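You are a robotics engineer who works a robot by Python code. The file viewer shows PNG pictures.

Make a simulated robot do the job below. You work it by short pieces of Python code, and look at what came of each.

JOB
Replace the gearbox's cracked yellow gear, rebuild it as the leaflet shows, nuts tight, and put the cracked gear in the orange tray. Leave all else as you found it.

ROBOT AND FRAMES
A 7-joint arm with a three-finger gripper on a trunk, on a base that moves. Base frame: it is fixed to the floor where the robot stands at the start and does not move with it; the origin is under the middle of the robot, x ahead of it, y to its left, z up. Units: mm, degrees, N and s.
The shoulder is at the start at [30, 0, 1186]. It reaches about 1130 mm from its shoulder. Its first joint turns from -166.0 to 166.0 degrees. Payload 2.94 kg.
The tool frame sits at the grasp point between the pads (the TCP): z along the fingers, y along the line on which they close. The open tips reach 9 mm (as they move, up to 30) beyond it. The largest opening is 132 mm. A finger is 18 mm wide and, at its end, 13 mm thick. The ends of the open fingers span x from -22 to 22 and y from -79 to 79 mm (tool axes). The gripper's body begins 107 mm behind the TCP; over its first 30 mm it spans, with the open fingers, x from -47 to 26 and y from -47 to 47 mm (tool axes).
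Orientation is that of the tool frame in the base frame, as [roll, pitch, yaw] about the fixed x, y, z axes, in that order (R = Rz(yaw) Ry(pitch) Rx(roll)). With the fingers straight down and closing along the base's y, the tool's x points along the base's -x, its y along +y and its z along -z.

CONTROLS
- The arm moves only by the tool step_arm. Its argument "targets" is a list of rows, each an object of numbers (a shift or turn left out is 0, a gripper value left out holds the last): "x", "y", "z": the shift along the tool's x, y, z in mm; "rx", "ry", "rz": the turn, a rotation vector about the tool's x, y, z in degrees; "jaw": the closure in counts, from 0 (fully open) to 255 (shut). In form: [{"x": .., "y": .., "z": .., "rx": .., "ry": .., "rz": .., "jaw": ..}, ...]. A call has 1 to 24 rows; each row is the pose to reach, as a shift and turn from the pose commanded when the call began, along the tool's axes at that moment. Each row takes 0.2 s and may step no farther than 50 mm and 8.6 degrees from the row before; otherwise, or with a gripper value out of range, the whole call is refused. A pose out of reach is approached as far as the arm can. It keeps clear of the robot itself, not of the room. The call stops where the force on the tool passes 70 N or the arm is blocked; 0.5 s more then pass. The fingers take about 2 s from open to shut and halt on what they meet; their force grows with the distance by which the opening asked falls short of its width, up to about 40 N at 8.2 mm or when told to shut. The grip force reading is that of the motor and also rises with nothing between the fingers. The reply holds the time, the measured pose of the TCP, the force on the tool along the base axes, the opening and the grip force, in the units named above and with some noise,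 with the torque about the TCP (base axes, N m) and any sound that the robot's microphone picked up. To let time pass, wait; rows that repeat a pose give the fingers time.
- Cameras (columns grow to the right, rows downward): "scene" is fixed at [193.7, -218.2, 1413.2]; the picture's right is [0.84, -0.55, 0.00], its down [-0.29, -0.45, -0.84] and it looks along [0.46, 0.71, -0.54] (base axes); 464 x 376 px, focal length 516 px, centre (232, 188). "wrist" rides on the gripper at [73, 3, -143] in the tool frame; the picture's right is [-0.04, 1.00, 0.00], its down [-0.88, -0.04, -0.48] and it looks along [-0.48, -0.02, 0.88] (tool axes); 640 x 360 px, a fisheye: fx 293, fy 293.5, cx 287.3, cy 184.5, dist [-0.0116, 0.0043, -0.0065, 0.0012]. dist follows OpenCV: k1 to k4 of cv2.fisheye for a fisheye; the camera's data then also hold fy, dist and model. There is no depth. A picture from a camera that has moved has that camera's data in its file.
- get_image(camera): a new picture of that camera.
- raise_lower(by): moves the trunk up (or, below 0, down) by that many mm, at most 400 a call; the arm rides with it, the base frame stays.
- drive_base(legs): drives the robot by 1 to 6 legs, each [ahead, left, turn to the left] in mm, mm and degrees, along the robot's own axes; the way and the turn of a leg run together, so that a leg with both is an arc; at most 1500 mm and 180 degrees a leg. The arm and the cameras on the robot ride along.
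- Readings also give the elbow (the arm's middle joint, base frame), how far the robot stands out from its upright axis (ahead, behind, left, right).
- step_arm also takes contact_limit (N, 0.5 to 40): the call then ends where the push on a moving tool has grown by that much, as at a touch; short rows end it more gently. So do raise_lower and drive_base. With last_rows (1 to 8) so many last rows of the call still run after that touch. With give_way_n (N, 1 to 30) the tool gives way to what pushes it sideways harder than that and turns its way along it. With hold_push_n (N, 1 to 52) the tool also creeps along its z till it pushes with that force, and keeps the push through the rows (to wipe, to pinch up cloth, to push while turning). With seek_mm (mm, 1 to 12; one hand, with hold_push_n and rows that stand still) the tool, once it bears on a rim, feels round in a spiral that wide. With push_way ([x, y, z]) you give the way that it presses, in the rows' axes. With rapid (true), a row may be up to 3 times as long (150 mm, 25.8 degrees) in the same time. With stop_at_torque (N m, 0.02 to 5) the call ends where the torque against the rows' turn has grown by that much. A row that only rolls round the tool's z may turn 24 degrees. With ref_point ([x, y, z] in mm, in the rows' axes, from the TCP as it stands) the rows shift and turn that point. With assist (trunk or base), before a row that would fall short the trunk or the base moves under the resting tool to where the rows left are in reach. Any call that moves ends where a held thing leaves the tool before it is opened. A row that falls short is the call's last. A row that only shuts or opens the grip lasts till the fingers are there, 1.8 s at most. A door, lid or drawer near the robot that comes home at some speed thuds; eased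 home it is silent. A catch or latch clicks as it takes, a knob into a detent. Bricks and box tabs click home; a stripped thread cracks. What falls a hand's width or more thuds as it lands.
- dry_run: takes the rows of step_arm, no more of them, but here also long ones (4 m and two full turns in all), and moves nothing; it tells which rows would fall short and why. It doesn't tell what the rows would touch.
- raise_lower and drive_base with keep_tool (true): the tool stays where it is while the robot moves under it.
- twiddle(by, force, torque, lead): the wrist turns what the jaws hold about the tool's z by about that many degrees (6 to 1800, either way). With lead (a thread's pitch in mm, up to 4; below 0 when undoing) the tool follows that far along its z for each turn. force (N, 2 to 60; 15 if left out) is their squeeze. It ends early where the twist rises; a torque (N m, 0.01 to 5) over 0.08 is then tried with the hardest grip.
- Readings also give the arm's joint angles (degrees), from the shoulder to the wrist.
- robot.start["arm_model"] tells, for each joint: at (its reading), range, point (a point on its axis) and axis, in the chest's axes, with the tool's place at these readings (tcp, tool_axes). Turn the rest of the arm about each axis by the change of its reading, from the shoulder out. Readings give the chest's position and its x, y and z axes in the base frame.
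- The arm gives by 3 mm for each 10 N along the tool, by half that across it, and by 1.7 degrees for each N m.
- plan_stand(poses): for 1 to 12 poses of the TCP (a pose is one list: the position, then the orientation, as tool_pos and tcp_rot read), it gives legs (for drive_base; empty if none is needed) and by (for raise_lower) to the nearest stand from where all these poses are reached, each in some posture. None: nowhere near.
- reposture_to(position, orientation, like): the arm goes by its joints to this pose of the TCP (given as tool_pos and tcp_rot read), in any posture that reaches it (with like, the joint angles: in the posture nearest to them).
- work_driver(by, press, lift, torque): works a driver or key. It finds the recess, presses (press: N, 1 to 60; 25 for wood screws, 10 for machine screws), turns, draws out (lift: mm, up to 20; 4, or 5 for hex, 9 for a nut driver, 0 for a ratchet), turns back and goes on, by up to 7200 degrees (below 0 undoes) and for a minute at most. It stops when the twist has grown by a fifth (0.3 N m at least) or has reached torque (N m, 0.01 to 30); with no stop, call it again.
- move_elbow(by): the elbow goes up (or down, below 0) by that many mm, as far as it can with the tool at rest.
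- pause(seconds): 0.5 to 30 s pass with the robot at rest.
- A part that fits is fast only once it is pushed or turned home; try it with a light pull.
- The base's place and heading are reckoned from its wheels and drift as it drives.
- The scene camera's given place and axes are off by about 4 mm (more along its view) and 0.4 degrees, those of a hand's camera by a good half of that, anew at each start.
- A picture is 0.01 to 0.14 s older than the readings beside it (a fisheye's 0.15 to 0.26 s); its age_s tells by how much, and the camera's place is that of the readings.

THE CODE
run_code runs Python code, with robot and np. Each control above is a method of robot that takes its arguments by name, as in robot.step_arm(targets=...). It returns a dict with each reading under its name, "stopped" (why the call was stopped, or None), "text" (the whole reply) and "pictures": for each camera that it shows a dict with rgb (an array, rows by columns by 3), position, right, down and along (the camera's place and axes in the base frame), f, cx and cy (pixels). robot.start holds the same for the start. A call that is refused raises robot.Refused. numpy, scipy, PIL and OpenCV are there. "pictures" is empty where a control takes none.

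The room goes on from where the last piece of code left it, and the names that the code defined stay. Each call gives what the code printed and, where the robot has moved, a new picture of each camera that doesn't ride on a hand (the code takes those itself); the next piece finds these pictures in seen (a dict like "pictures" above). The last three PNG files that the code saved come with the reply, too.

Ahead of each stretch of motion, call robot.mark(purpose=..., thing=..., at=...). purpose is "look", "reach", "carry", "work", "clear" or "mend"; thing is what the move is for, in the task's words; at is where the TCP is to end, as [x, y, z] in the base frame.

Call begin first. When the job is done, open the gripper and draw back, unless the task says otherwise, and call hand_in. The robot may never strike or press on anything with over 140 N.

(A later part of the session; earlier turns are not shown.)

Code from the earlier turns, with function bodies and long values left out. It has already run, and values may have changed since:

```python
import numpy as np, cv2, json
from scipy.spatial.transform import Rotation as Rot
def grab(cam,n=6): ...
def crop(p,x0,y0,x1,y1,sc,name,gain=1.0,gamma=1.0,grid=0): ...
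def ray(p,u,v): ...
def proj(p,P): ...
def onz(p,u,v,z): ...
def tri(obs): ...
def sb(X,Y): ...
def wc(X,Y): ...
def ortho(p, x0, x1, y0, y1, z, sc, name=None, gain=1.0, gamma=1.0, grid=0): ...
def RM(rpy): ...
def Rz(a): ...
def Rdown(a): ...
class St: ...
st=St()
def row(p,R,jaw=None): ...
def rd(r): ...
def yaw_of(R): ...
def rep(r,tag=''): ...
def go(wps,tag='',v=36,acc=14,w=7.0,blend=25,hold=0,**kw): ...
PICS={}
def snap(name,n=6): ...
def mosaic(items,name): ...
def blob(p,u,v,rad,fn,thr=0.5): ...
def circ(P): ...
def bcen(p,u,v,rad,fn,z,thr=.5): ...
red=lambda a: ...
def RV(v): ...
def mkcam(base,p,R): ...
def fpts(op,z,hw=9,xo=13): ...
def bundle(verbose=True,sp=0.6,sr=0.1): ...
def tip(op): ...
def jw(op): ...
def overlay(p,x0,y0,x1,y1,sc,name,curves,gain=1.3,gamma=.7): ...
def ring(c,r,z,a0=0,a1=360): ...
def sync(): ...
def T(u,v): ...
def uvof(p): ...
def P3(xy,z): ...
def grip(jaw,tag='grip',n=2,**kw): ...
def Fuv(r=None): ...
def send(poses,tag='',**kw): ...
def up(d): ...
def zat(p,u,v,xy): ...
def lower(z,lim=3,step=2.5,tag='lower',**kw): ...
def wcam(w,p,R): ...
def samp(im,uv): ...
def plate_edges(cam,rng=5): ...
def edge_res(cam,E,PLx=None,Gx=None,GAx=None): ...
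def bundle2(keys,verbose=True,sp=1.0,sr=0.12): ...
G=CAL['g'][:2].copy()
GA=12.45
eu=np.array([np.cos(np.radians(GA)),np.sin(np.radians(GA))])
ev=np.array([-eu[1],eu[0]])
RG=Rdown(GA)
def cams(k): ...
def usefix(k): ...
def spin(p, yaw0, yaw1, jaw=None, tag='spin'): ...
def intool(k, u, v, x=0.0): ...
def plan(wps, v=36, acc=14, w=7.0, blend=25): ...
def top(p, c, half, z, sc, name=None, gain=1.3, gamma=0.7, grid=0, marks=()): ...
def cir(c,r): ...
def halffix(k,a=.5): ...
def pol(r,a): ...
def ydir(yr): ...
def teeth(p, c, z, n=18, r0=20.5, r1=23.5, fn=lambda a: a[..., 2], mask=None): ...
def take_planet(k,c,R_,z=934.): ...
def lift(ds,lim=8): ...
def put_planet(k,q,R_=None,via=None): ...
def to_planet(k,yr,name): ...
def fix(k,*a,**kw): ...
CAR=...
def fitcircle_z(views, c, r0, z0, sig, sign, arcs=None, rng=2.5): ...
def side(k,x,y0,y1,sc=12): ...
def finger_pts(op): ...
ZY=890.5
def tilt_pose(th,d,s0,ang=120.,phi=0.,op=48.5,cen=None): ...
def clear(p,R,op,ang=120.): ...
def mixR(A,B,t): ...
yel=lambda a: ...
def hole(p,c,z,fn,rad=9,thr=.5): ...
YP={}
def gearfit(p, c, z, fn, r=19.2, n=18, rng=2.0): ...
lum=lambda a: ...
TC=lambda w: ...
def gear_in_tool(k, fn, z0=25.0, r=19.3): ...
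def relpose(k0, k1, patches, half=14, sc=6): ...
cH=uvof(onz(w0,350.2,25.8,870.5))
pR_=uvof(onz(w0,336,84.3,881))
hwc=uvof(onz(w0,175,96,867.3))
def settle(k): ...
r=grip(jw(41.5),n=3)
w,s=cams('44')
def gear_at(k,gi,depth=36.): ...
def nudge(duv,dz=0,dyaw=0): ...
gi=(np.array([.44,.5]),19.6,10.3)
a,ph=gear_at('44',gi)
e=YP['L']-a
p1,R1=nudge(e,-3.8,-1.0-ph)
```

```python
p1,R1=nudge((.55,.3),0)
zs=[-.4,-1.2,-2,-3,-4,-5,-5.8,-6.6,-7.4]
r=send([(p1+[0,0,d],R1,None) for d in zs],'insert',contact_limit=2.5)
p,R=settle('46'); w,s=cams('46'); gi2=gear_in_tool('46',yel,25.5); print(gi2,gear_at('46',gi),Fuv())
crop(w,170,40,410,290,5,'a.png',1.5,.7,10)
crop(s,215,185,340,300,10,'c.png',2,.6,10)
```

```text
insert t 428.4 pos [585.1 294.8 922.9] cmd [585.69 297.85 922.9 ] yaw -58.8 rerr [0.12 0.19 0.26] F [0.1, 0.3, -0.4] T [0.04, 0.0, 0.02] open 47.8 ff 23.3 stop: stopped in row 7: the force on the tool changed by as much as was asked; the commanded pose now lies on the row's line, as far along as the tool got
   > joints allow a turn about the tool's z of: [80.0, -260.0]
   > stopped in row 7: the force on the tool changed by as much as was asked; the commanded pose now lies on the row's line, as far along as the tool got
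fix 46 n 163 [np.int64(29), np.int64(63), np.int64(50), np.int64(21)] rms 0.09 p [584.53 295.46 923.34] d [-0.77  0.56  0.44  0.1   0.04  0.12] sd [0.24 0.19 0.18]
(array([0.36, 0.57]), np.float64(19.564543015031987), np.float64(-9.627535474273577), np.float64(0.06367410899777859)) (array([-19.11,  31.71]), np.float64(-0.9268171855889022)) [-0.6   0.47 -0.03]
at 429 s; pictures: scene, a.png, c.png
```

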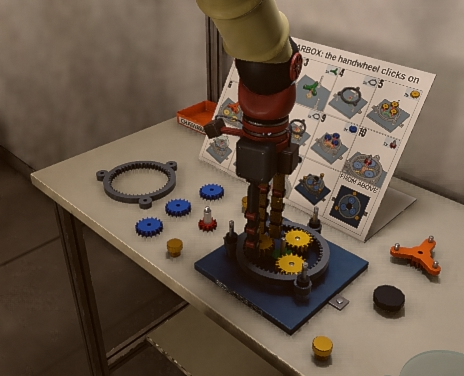

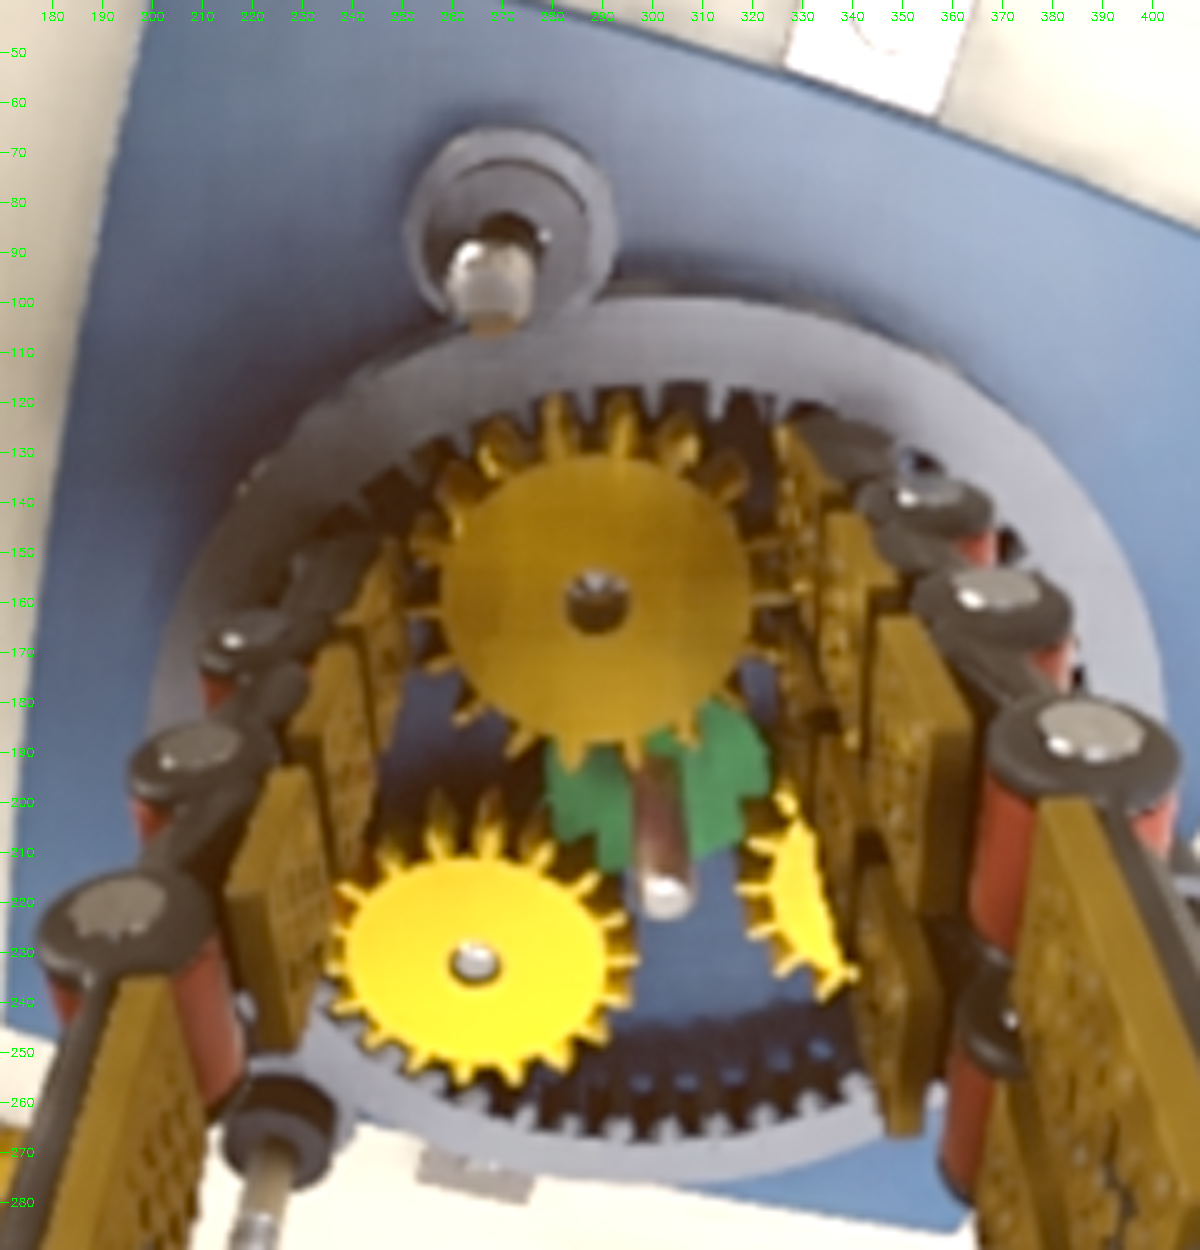

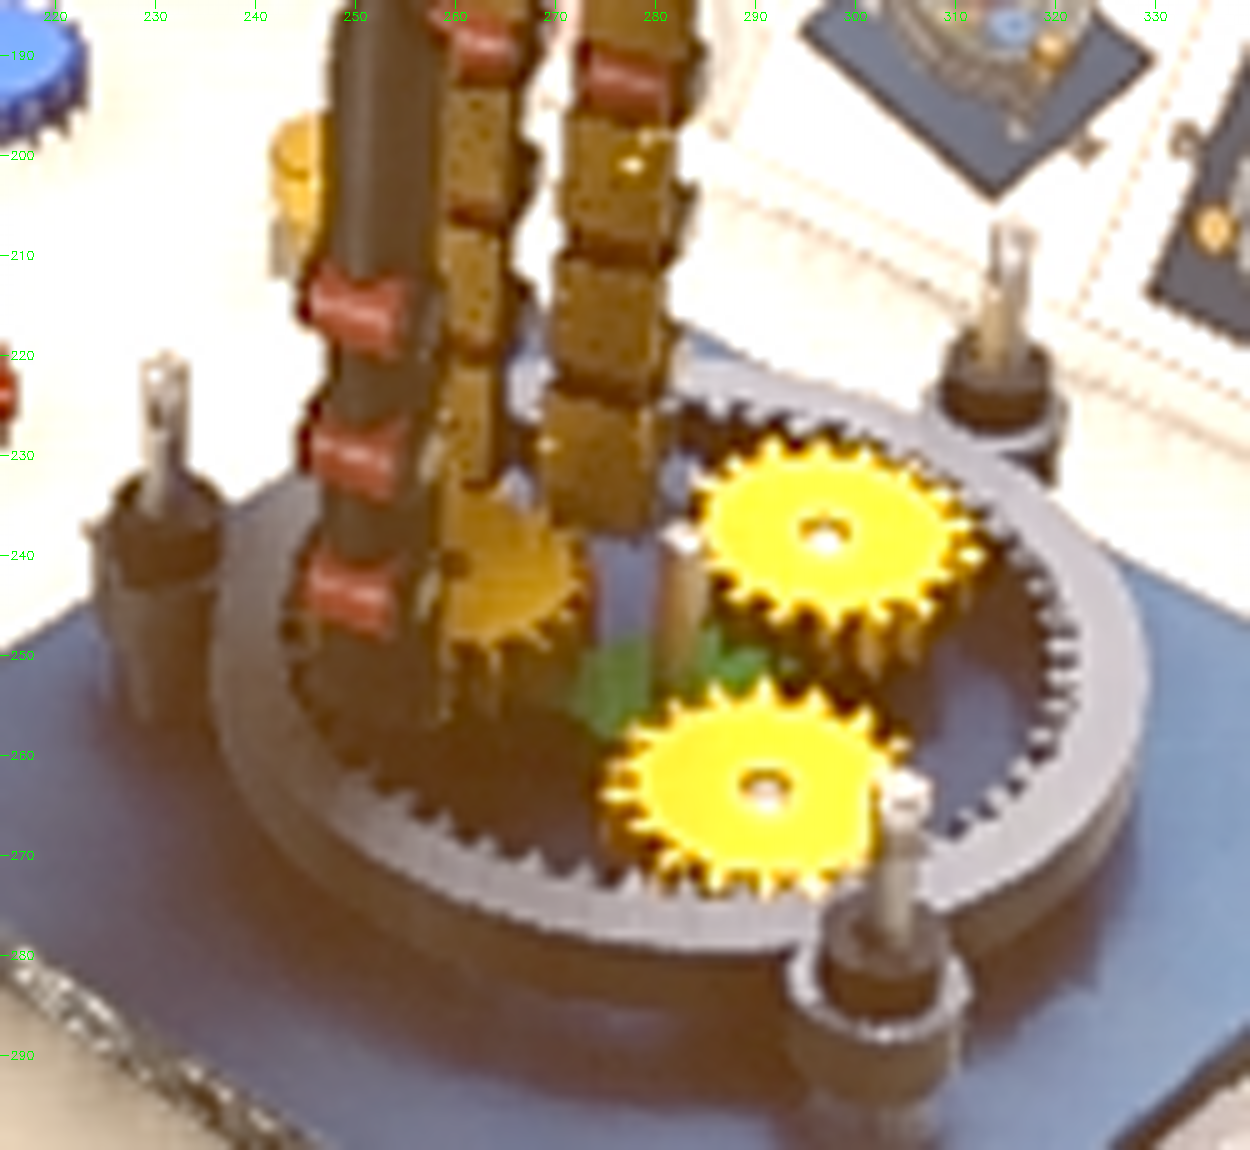

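```python
robot.mark(purpose='clear',thing='new yellow gear',at=list(up(30)))
r=send([(up(.3),st.R,jw(56))]*3,'open')
w,s=snap('47'); p,R=fix('47'); w,s=cams('47')
g=gearfit(w,YP['L'],ZY,yel); print(g)
overlay(w,200,90,380,270,6,'a.png',[(ring(T(*YP['L']),19.6,ZY),(0,255,0))],1.5,.7)
crop(s,215,185,340,300,10,'c.png',2,.6,10)
```

```text
open t 430.1 pos [586.1 295.3 923.4] cmd [585.69 297.85 923.2 ] yaw -58.9 rerr [0.03 0.14 0.16] F [-0.8, 0.0, 0.4] T [0.01, 0.0, 0.0] open 56.3 ff 0.1 stop: None
   > mean force: [0.06, -0.24, 0.04]
   > joints allow a turn about the tool's z of: [80.0, -260.0]
fix 47 n 149 [np.int64(27), np.int64(53), np.int64(50), np.int64(19)] rms 0.09 p [585.16 295.71 923.47] d [-0.94  0.41  0.07  0.05  0.03  0.15] sd [0.26 0.18 0.2 ]
(array([-19.11,  32.11]), np.float64(19.640262601933497), np.float64(-0.6775920041234329), np.float64(0.07055032944748518))
at 430 s; pictures: scene, a.png, c.png
```

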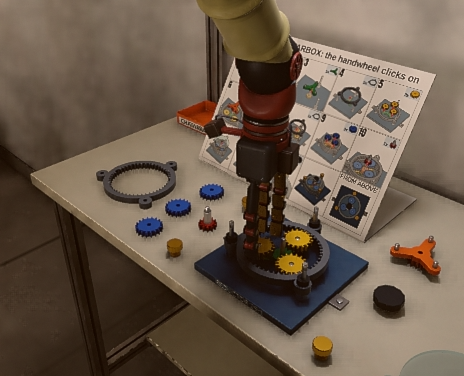

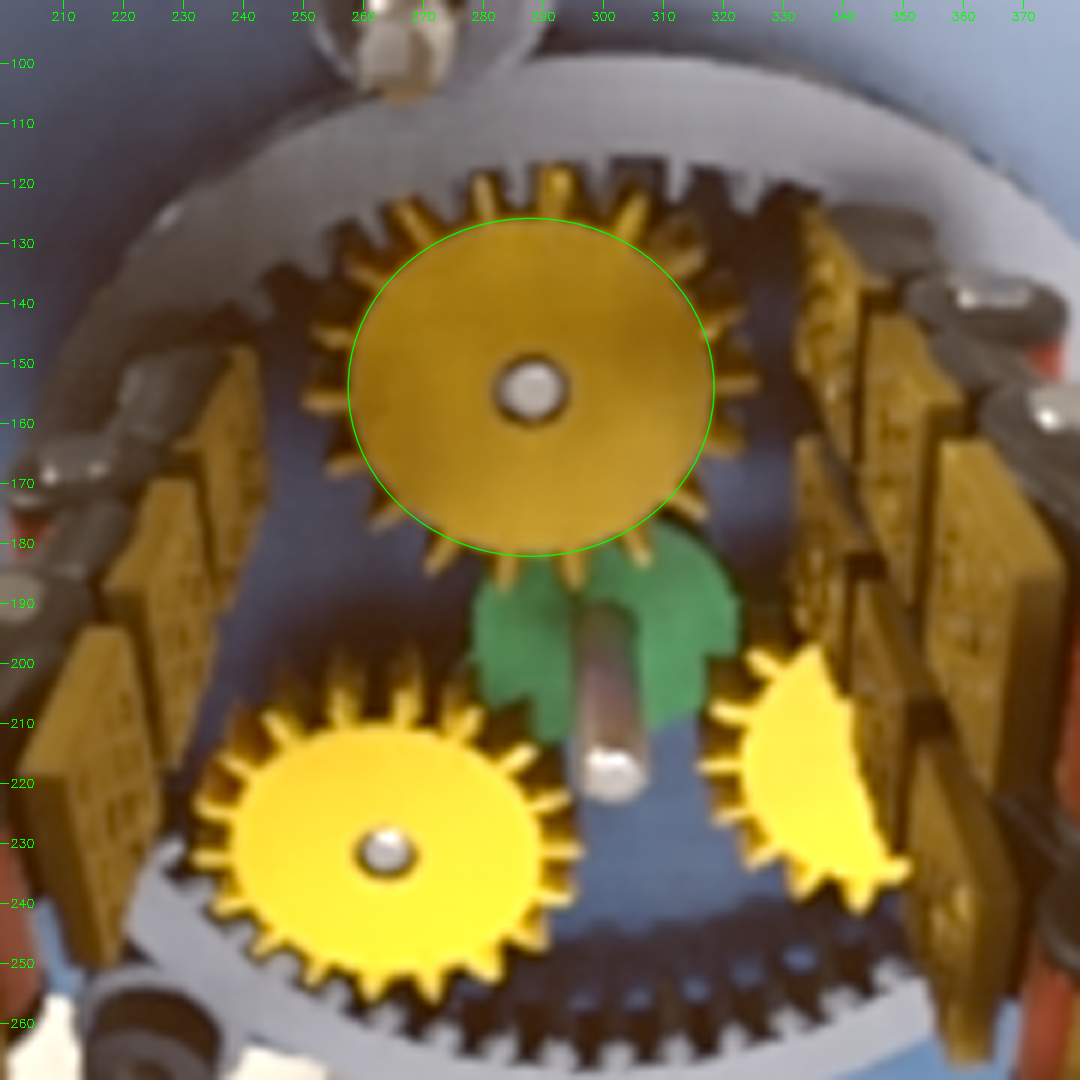

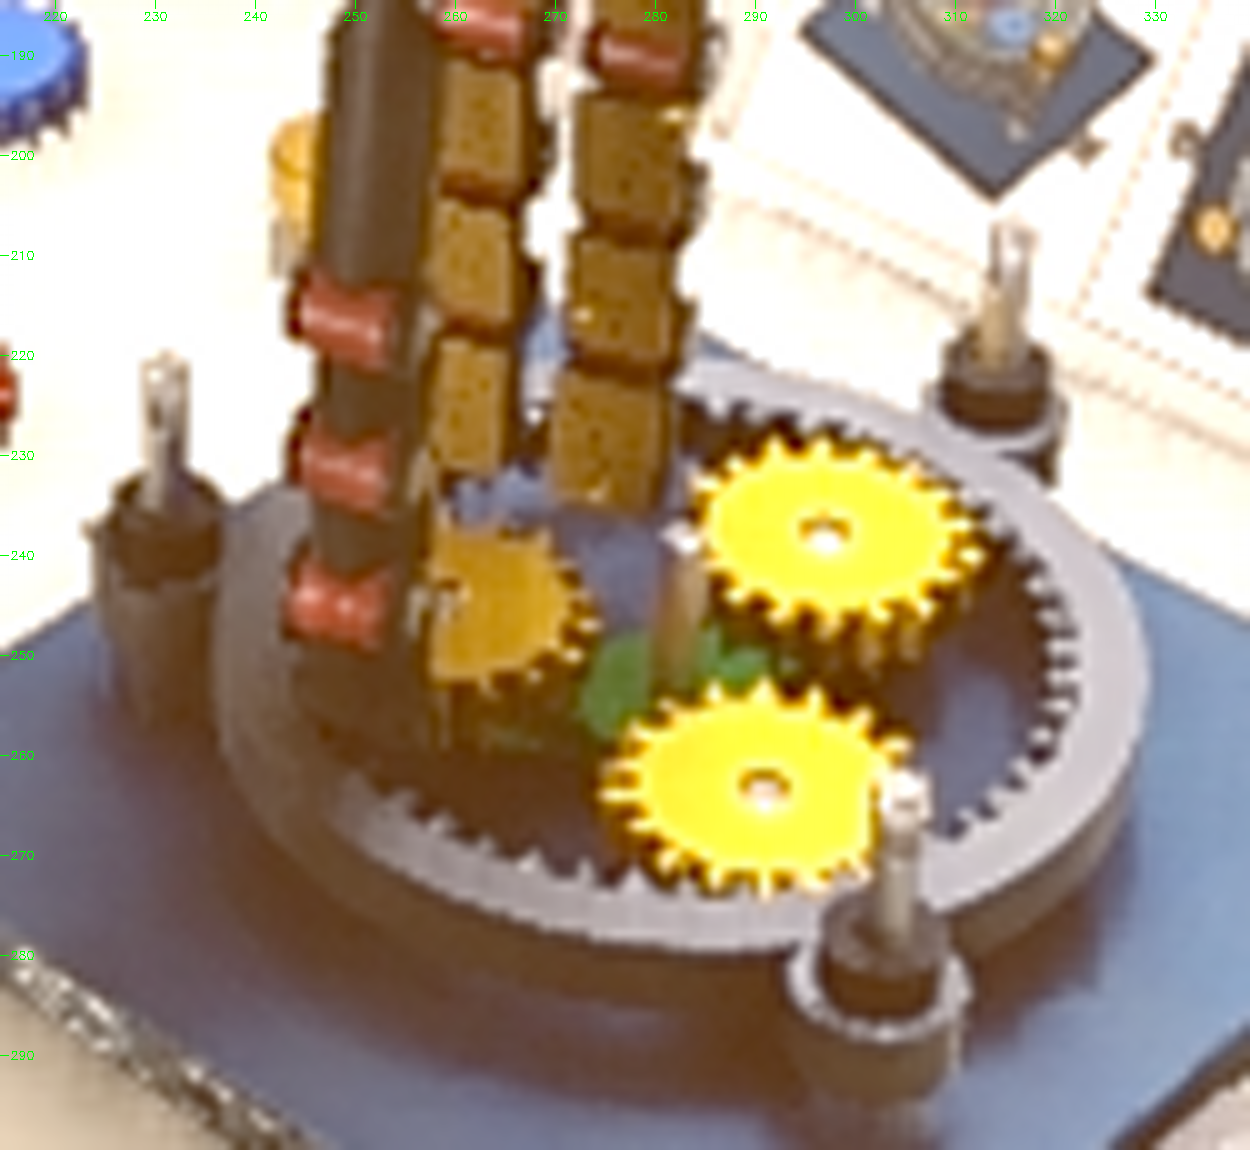

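```python
usefix('47'); pc,Rc=CAR['put']; R1=st.R.copy()
robot.mark(purpose='reach',thing='orange carrier',at=list(pc))
go([(up(50),R1,None),(P3(T(125,-115),980),mixR(R1,Rc,.9),jw(73)),(pc+[0,0,55],Rc,None),(pc+[0,0,28],Rc,None)],'to carrier',blend=25,w=7.5,hold=3)
w,s=snap('48'); p,R=fix('48'); w,s=cams('48')
crop(w,170,40,410,290,4,'a.png',1.3,.7,10)
crop(s,215,195,340,310,9,'c.png',2,.6,10)
PAT=[(*cH,870.5,12),(*pR_,881,5),(*(cH+pol(37.5,121)),881,5),(*(cH+pol(37.5,1)),881,5)]
p2,R2=relpose('35','48',PAT+[(99,-99,861,10)]); print(p2-st.p)
```

```text
to carrier t 434.7 pos [797.  168.8 920.1] cmd [796.8  169.81 920.25] yaw 43.2 rerr [ 0.14 -0.28 -0.03] F [-0.6, -0.2, 0.3] T [0.01, 0.0, -0.01] open 73.7 ff 0.1 stop: None
   > mean force: [-0.4, 0.24, -0.41]
   > joints allow a turn about the tool's z of: [200.0, -140.0]
fix 48 n 102 [np.int64(58), np.int64(0), np.int64(19), np.int64(25)] rms 0.05 p [796.68 169.51 920.94] d [-0.32  0.71  0.84  0.04  0.02 -0.11] sd [0.21 0.31 0.83]
rel 48 [797.43 169.99 920.78] [ 0.75  0.48 -0.17 -0.06  0.03  0.36] sd [0.21 0.18 0.31] ncc [0.87, 0.96, 0.94, 0.87, 0.99] res [-0.   -0.24  0.08  0.32 -0.05  0.22 -0.03  0.01  0.01 -0.83]
[0.63 0.18 0.53]
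at 435 s; pictures: scene, a.png, c.png
```

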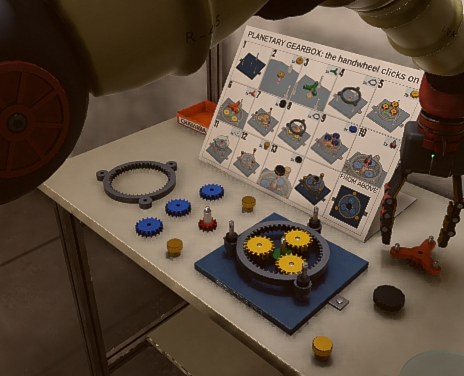

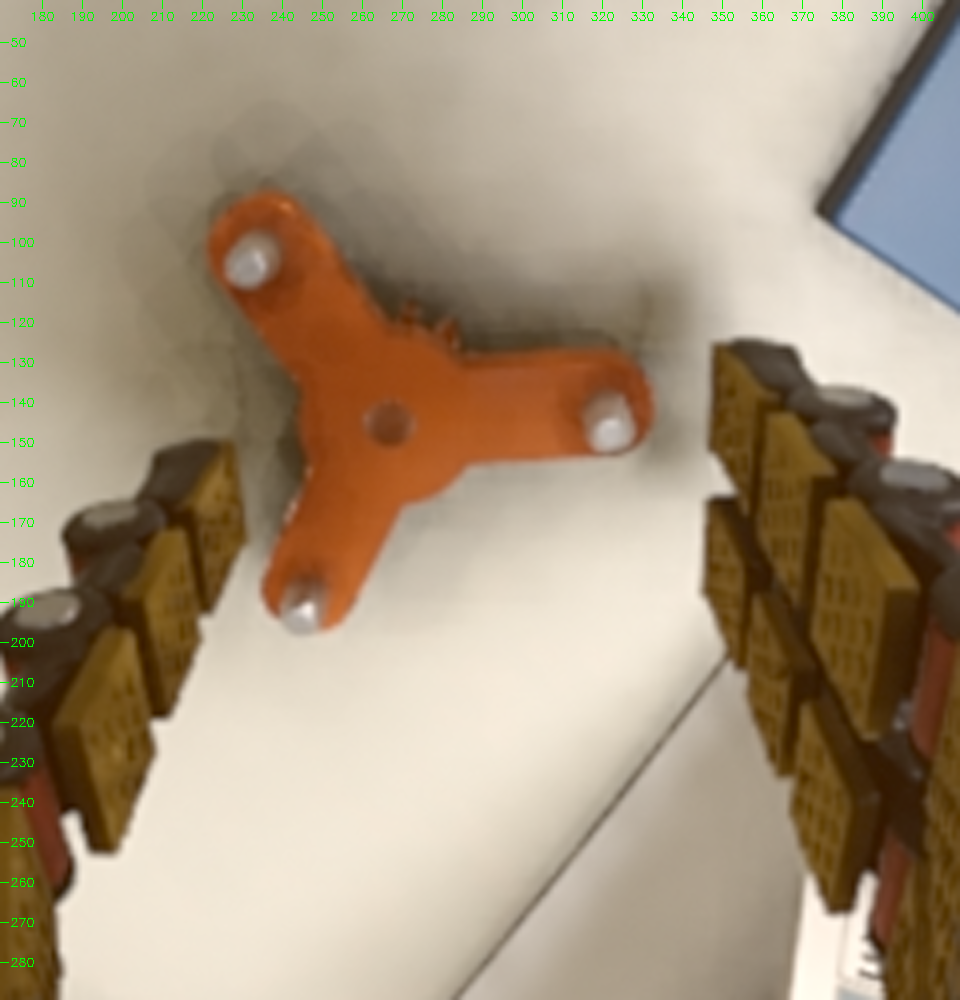

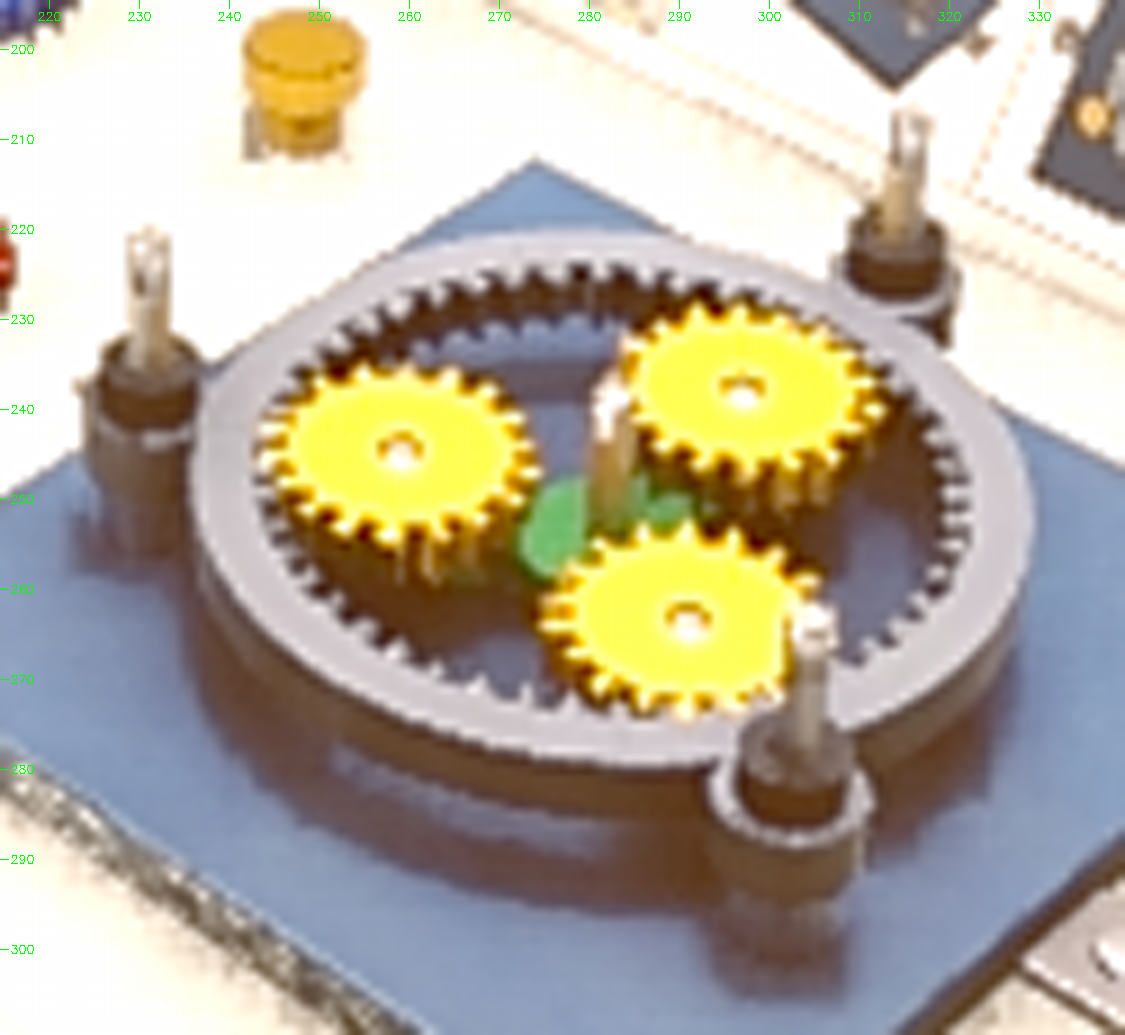

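```python
st.p=st.p+np.array([.2,0,.55])
go([(pc+[0,0,.3],Rc)],'down',v=12,acc=8,hold=1)
r=grip(jw(54),n=3); print(Fuv())
snap('49')
def car_in_tool(k,dz):
    # hole centre and pin tops of the held carrier, in tool axes; dz: depth of its top face
    w=wcam(PICS[k][0],P3(G,900.),RG); o=[]
    cn=hole(w,(0.3,-14.8),900-dz,lambda a:-a[...,0],9); o.append(cn[0])
    for a in (90,210,330):
        c0=cn[0]+pol(37.5,a); uv=proj(w,P3(T(*c0),900-dz+10.5))[0]
        try: o.append(uvof(bcen(w,*uv,9,lambda a:a[...,2],900-dz+10.5,.6)[1]))
        except Exception as e: o.append(c0*np.nan)
    o=np.array(o); o[:,0]*=-1; return o,cn[1]
for k in ('34','35','49'): print(k,*car_in_tool(k,21.8))
crop(PICS['49'][0],190,60,390,240,5,'a.png',1.3,.7,10)
```

```text
down t 436.0 pos [796.2 169.8 892. ] cmd [796.8  169.81 892.55] yaw 43.1 rerr [ 0.14 -0.28 -0.13] F [0.0, 0.3, -0.6] T [-0.02, -0.02, 0.0] open 73.7 ff 0.0 stop: None
   > joints allow a turn about the tool's z of: [200.0, -140.0]
grip t 437.5 pos [796.2 169.7 892.3] cmd [796.8  169.81 892.55] yaw 43.2 rerr [ 0.08 -0.07 -0.03] F [0.2, 0.5, -0.3] T [0.03, -0.01, -0.01] open 62.2 ff 30.7 stop: None
   > mean force: [0.05, 0.04, 0.01]
   > joints allow a turn about the tool's z of: [200.0, -140.0]
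[0.06 0.03 0.01]
34 [[  0.7  -15.14]
 [ -0.63  23.63]
 [ 32.52 -34.64]
 [-34.5  -32.88]] 4.043378540886191
35 [[  0.36 -16.45]
 [ -1.72  21.2 ]
 [ 32.41 -34.79]
 [-34.53 -36.02]] 4.048667346450566
49 [[  0.65 -15.19]
 [ -1.19  21.77]
 [ 32.65 -34.97]
 [-34.23 -35.45]] 3.5175386720773645
at 438 s; pictures: scene, a.png
```

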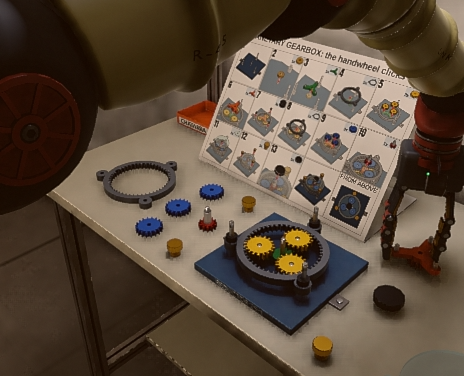

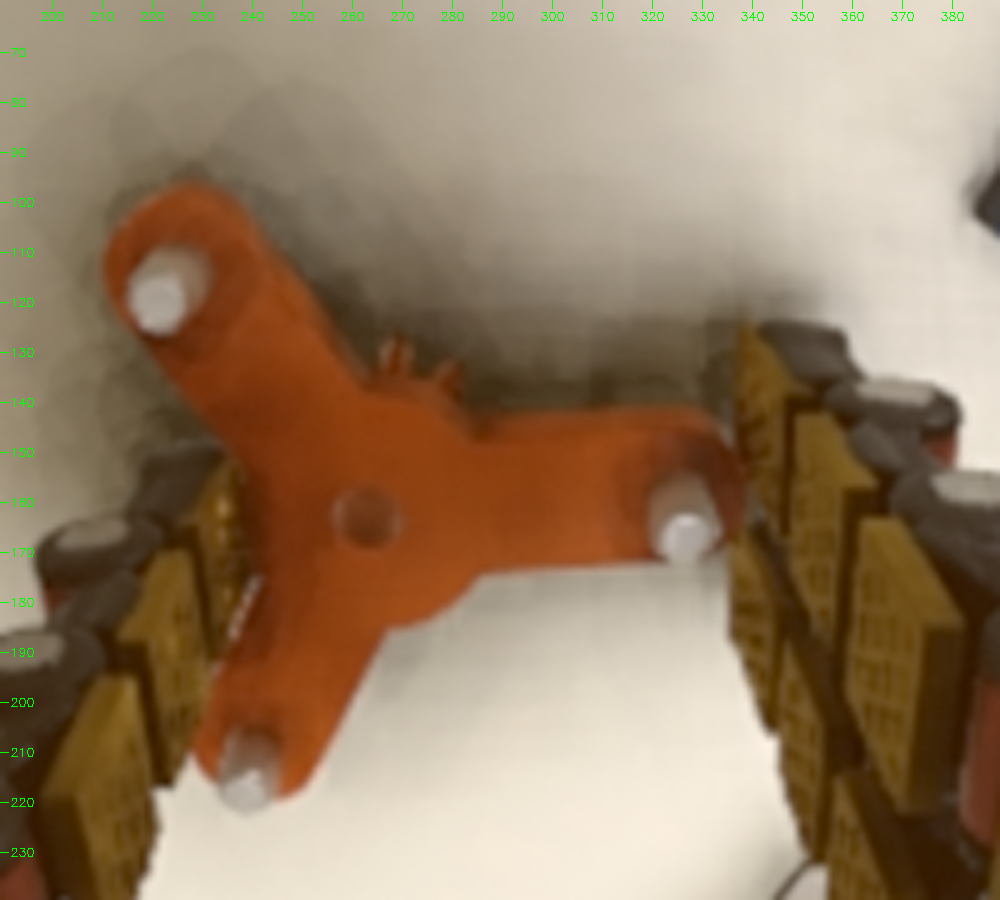

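```python
pg,Rg=CAR['grip']; pg=pg.copy(); pg[:2]=(pg[:2]+PICS['34'][0]['fp'][:2])/2
robot.mark(purpose='carry',thing='orange carrier',at=[*pg[:2],923])
go([(up(50),st.R),(P3(T(135,-110),988),st.R),(P3(pg[:2]+[16,-9],988),Rg),(P3(pg,972),Rg),(P3(pg,958),Rg)],'carry',blend=22,v=32,acc=10,hold=3)
w,s=snap('50'); p,R=fix('50'); w,s=cams('50'); print(p-pg,Rot.from_matrix(R@Rg.T).as_rotvec(degrees=True))
for k in ('R','L'): print(k,gearfit(w,YP[k],ZY,yel)[:3])
crop(w,190,50,390,240,5,'a.png',1.7,.6,10)
crop(s,215,175,340,310,9,'c.png',2,.6,10)
```

```text
carry t 441.1 pos [601.1 281.5 956.7] cmd [600.4  280.57 958.  ] yaw 43.3 rerr [-0.03  0.07 -0.01] F [-0.3, -0.2, -0.2] T [-0.01, 0.01, -0.01] open 62.2 ff 31.2 stop: None
   > mean force: [0.29, 0.16, -0.51]
   > joints allow a turn about the tool's z of: [190.0, -150.0]
fix 50 n 135 [np.int64(39), np.int64(25), np.int64(34), np.int64(37)] rms 0.12 p [598.93 280.64 957.55] d [-2.17 -0.86  0.85 -0.   -0.21 -0.1 ] sd [0.34 0.27 0.16]
[-1.47  0.07 35.29] [-0.03 -0.14 -0.11]
R (array([-19.09, -32.36]), np.float64(19.984077530484115), np.float64(-0.21991933715941153))
L (array([-19.76,  32.41]), np.float64(19.56889394997143), np.float64(-1.068592339211695))
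at 441 s; pictures: scene, a.png, c.png
```

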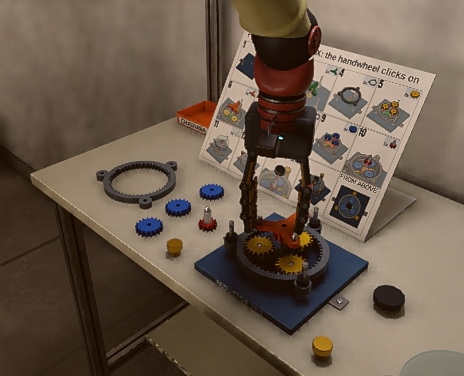

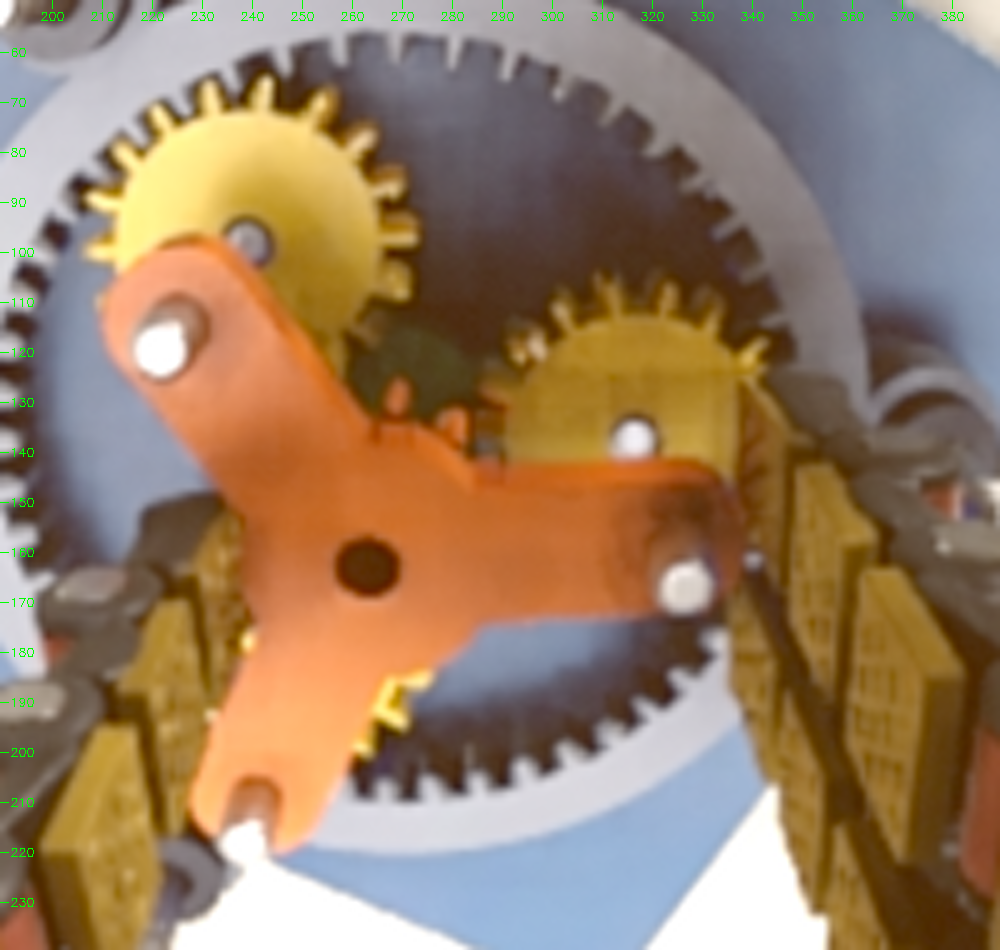

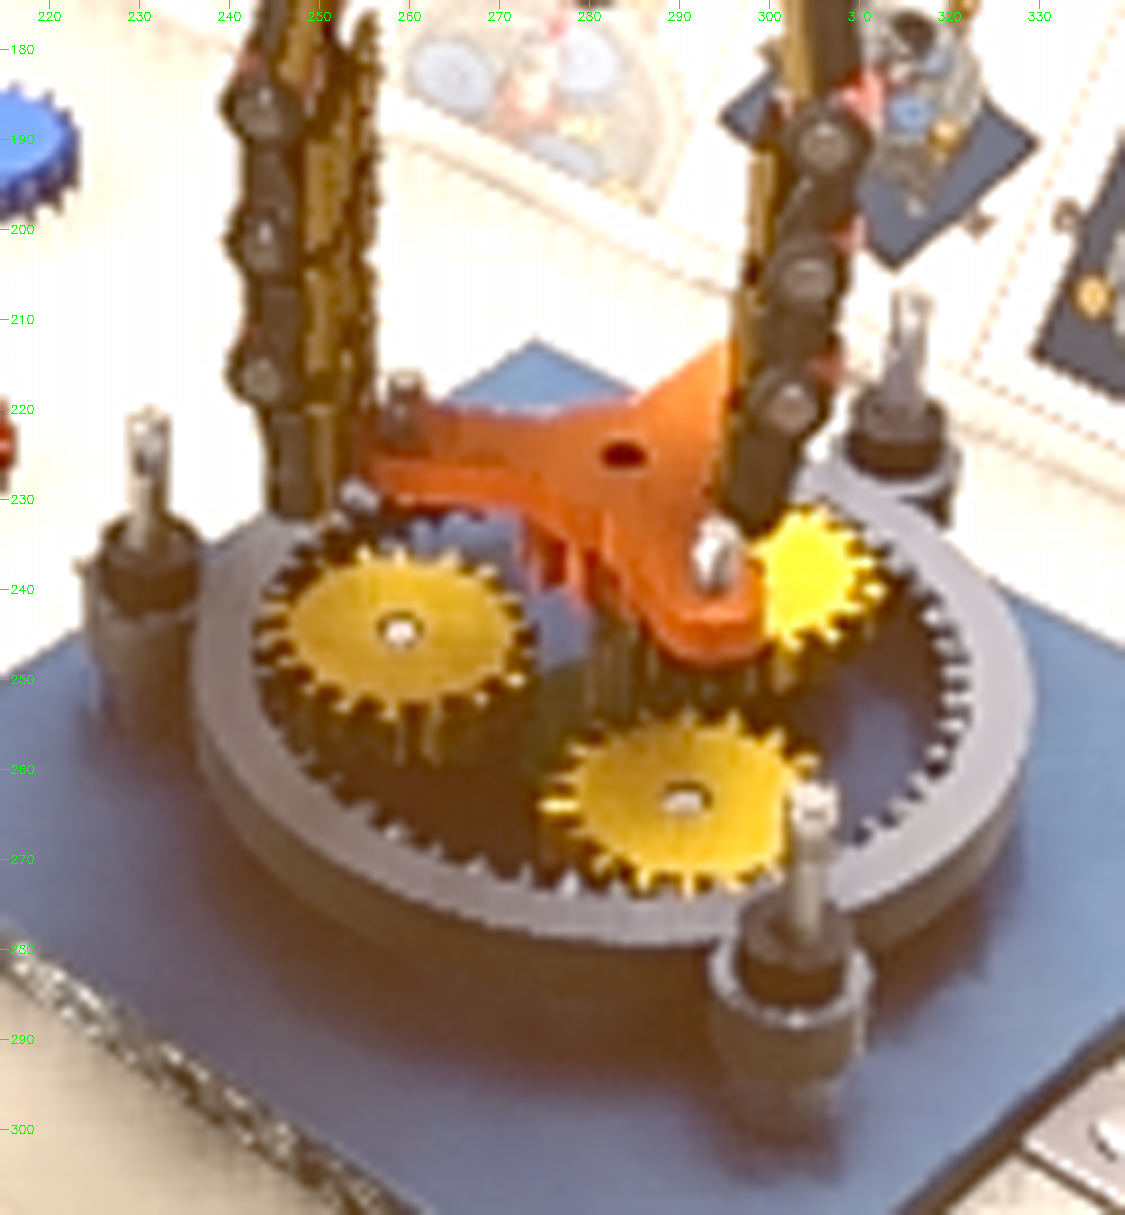

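```python
def insert(pt,Rt,zs,lim=4,tag='insert'):
    return send([(P3(pt,z),Rt,None) for z in zs],tag,contact_limit=lim)
usefix('50')
r=insert(pg,Rg,[956.5,955.5,954,952,950,946,941,937,934,932,930,927,925,923.5,922,921])
p,R=settle('51'); w,s=cams('51'); print(p-pg,Fuv())
crop(w,190,50,390,240,5,'a.png',1.7,.6,10)
crop(s,215,175,340,310,9,'c.png',2,.6,10)
```

```text
insert t 442.7 pos [602.4 280.8 954.5] cmd [600.4  280.57 954.5 ] yaw 43.3 rerr [0.   0.21 0.1 ] F [0.2, -0.4, 0.9] T [0.02, -0.03, 0.02] open 62.2 ff 30.7 stop: stopped in row 6: the force on the tool changed by as much as was asked; the commanded pose now lies on the row's line, as far along as the tool got
   > joints allow a turn about the tool's z of: [190.0, -150.0]
   > stopped in row 6: the force on the tool changed by as much as was asked; the commanded pose now lies on the row's line, as far along as the tool got
fix 51 n 141 [np.int64(40), np.int64(31), np.int64(32), np.int64(38)] rms 0.11 p [600.81 279.53 954.7 ] d [-0.49 -1.07  0.3   0.13 -0.13 -0.19] sd [0.28 0.31 0.15]
[ 0.41 -1.05 32.43] [0.03 0.23 0.22]
at 443 s; pictures: scene, a.png, c.png
```

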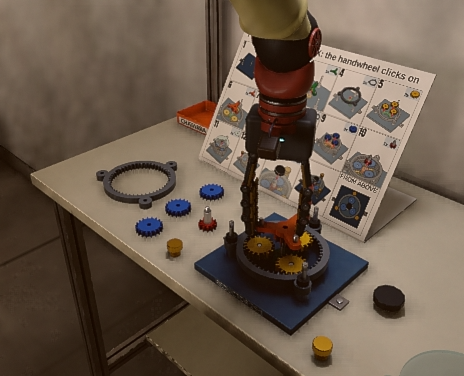

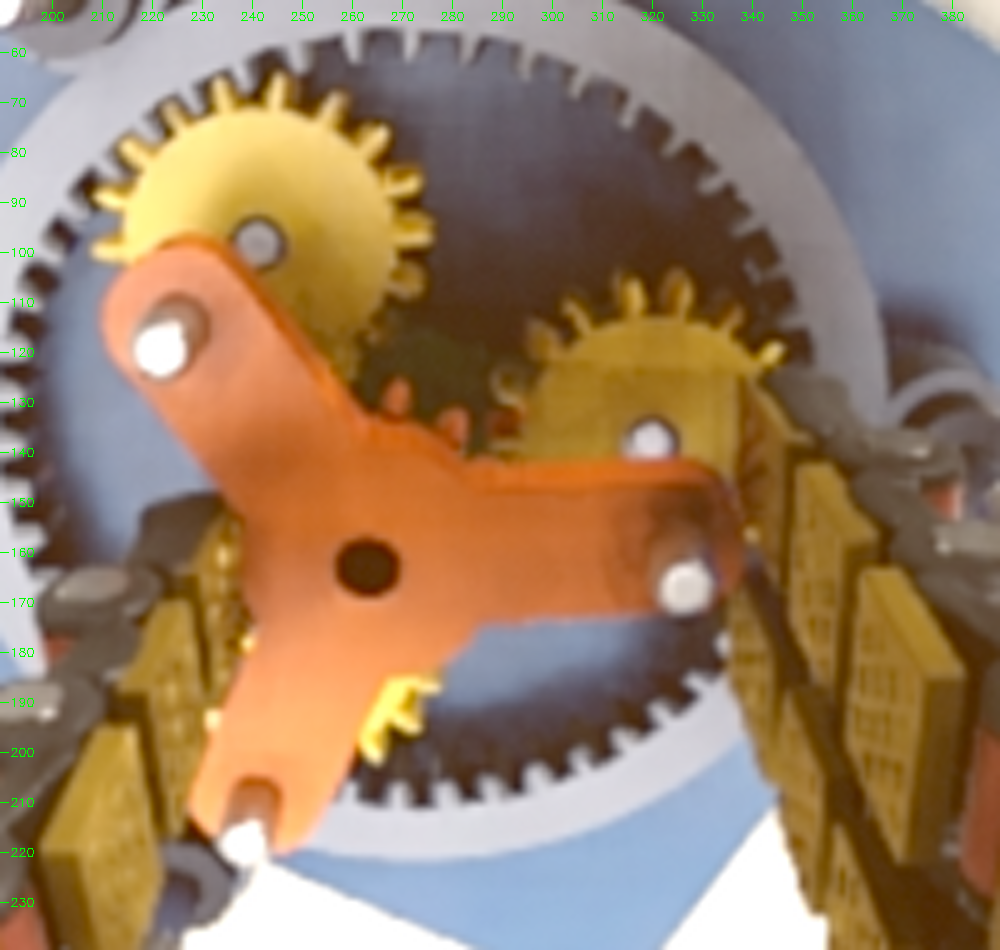

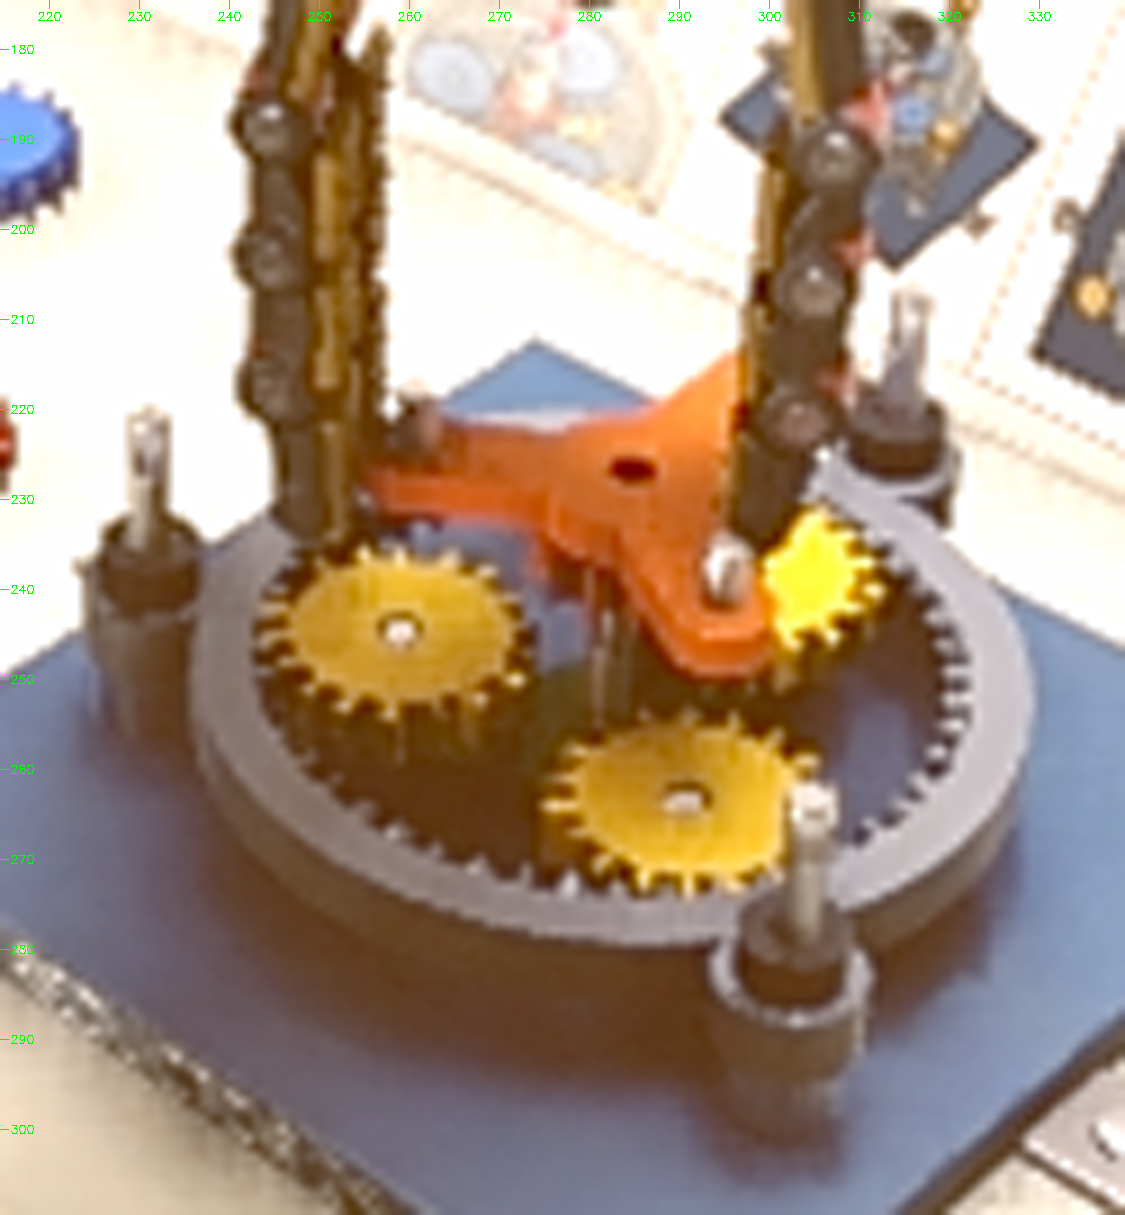

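```python
def align(k,pt,Rt=None,dz=0,gain=1.0,hold=3):
    w=PICS[k][0]; e=np.r_[(pt[:2]-w['fp'][:2])*gain,dz]
    R1=st.R if Rt is None else RV(gain*Rot.from_matrix(Rt@w['fR'].T).as_rotvec(degrees=True))@st.R
    return send([(st.p+e,R1,None)]*hold,'align')
robot.mark(purpose='mend',thing='orange carrier',at=[*pg[:2],955])
align('51',pg,None,.6,.85)
snap('52'); p,R=fix('52'); print(p-pg,Rot.from_matrix(R@Rg.T).as_rotvec(degrees=True))
if np.linalg.norm(p[:2]-pg[:2])<.6:
    robot.mark(purpose='carry',thing='orange carrier',at=[*pg[:2],923])
    st.p[2]=p[2]
    r=insert(st.p,st.R,[954,952.5,950,946,941,937,934,932,930,927,925,923.5,922,921])
    p,R=settle('53'); w,s=cams('53'); print(p-pg,Fuv())
    crop(w,190,50,390,240,5,'a.png',1.7,.6,10)
    crop(s,215,175,340,310,9,'c.png',2,.6,10)
```

```text
align t 443.9 pos [600.9 280.  955.2] cmd [600.05 281.46 955.1 ] yaw 43.4 rerr [-0.14  0.22  0.2 ] F [0.5, 0.1, -0.8] T [0.0, 0.03, 0.03] open 62.2 ff 30.7 stop: None
   > mean force: [-0.33, 0.2, -0.53]
   > joints allow a turn about the tool's z of: [190.0, -150.0]
fix 52 n 137 [np.int64(39), np.int64(27), np.int64(33), np.int64(38)] rms 0.11 p [600.27 280.28 954.94] d [-0.63  0.28 -0.26  0.1  -0.13 -0.16] sd [0.29 0.3  0.15]
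[-0.13 -0.29 32.67] [-0.08 -0.2  -0.07]
insert t 447.0 pos [602.1 280.9 922.2] cmd [600.05 281.46 921.  ] yaw 43.4 rerr [-0.21  0.29  0.2 ] F [-1.4, 0.9, 0.9] T [0.06, 0.06, 0.02] open 62.2 ff 30.7 stop: None
   > joints allow a turn about the tool's z of: [190.0, -150.0]
fix 53 n 135 [np.int64(41), np.int64(27), np.int64(33), np.int64(34)] rms 0.09 p [600.54 280.86 922.52] d [-1.56 -0.04  0.32  0.11 -0.11 -0.11] sd [0.22 0.22 0.13]
[0.14 0.29 0.25] [-1.44  0.52  1.81]
at 448 s; pictures: scene, a.png, c.png
```

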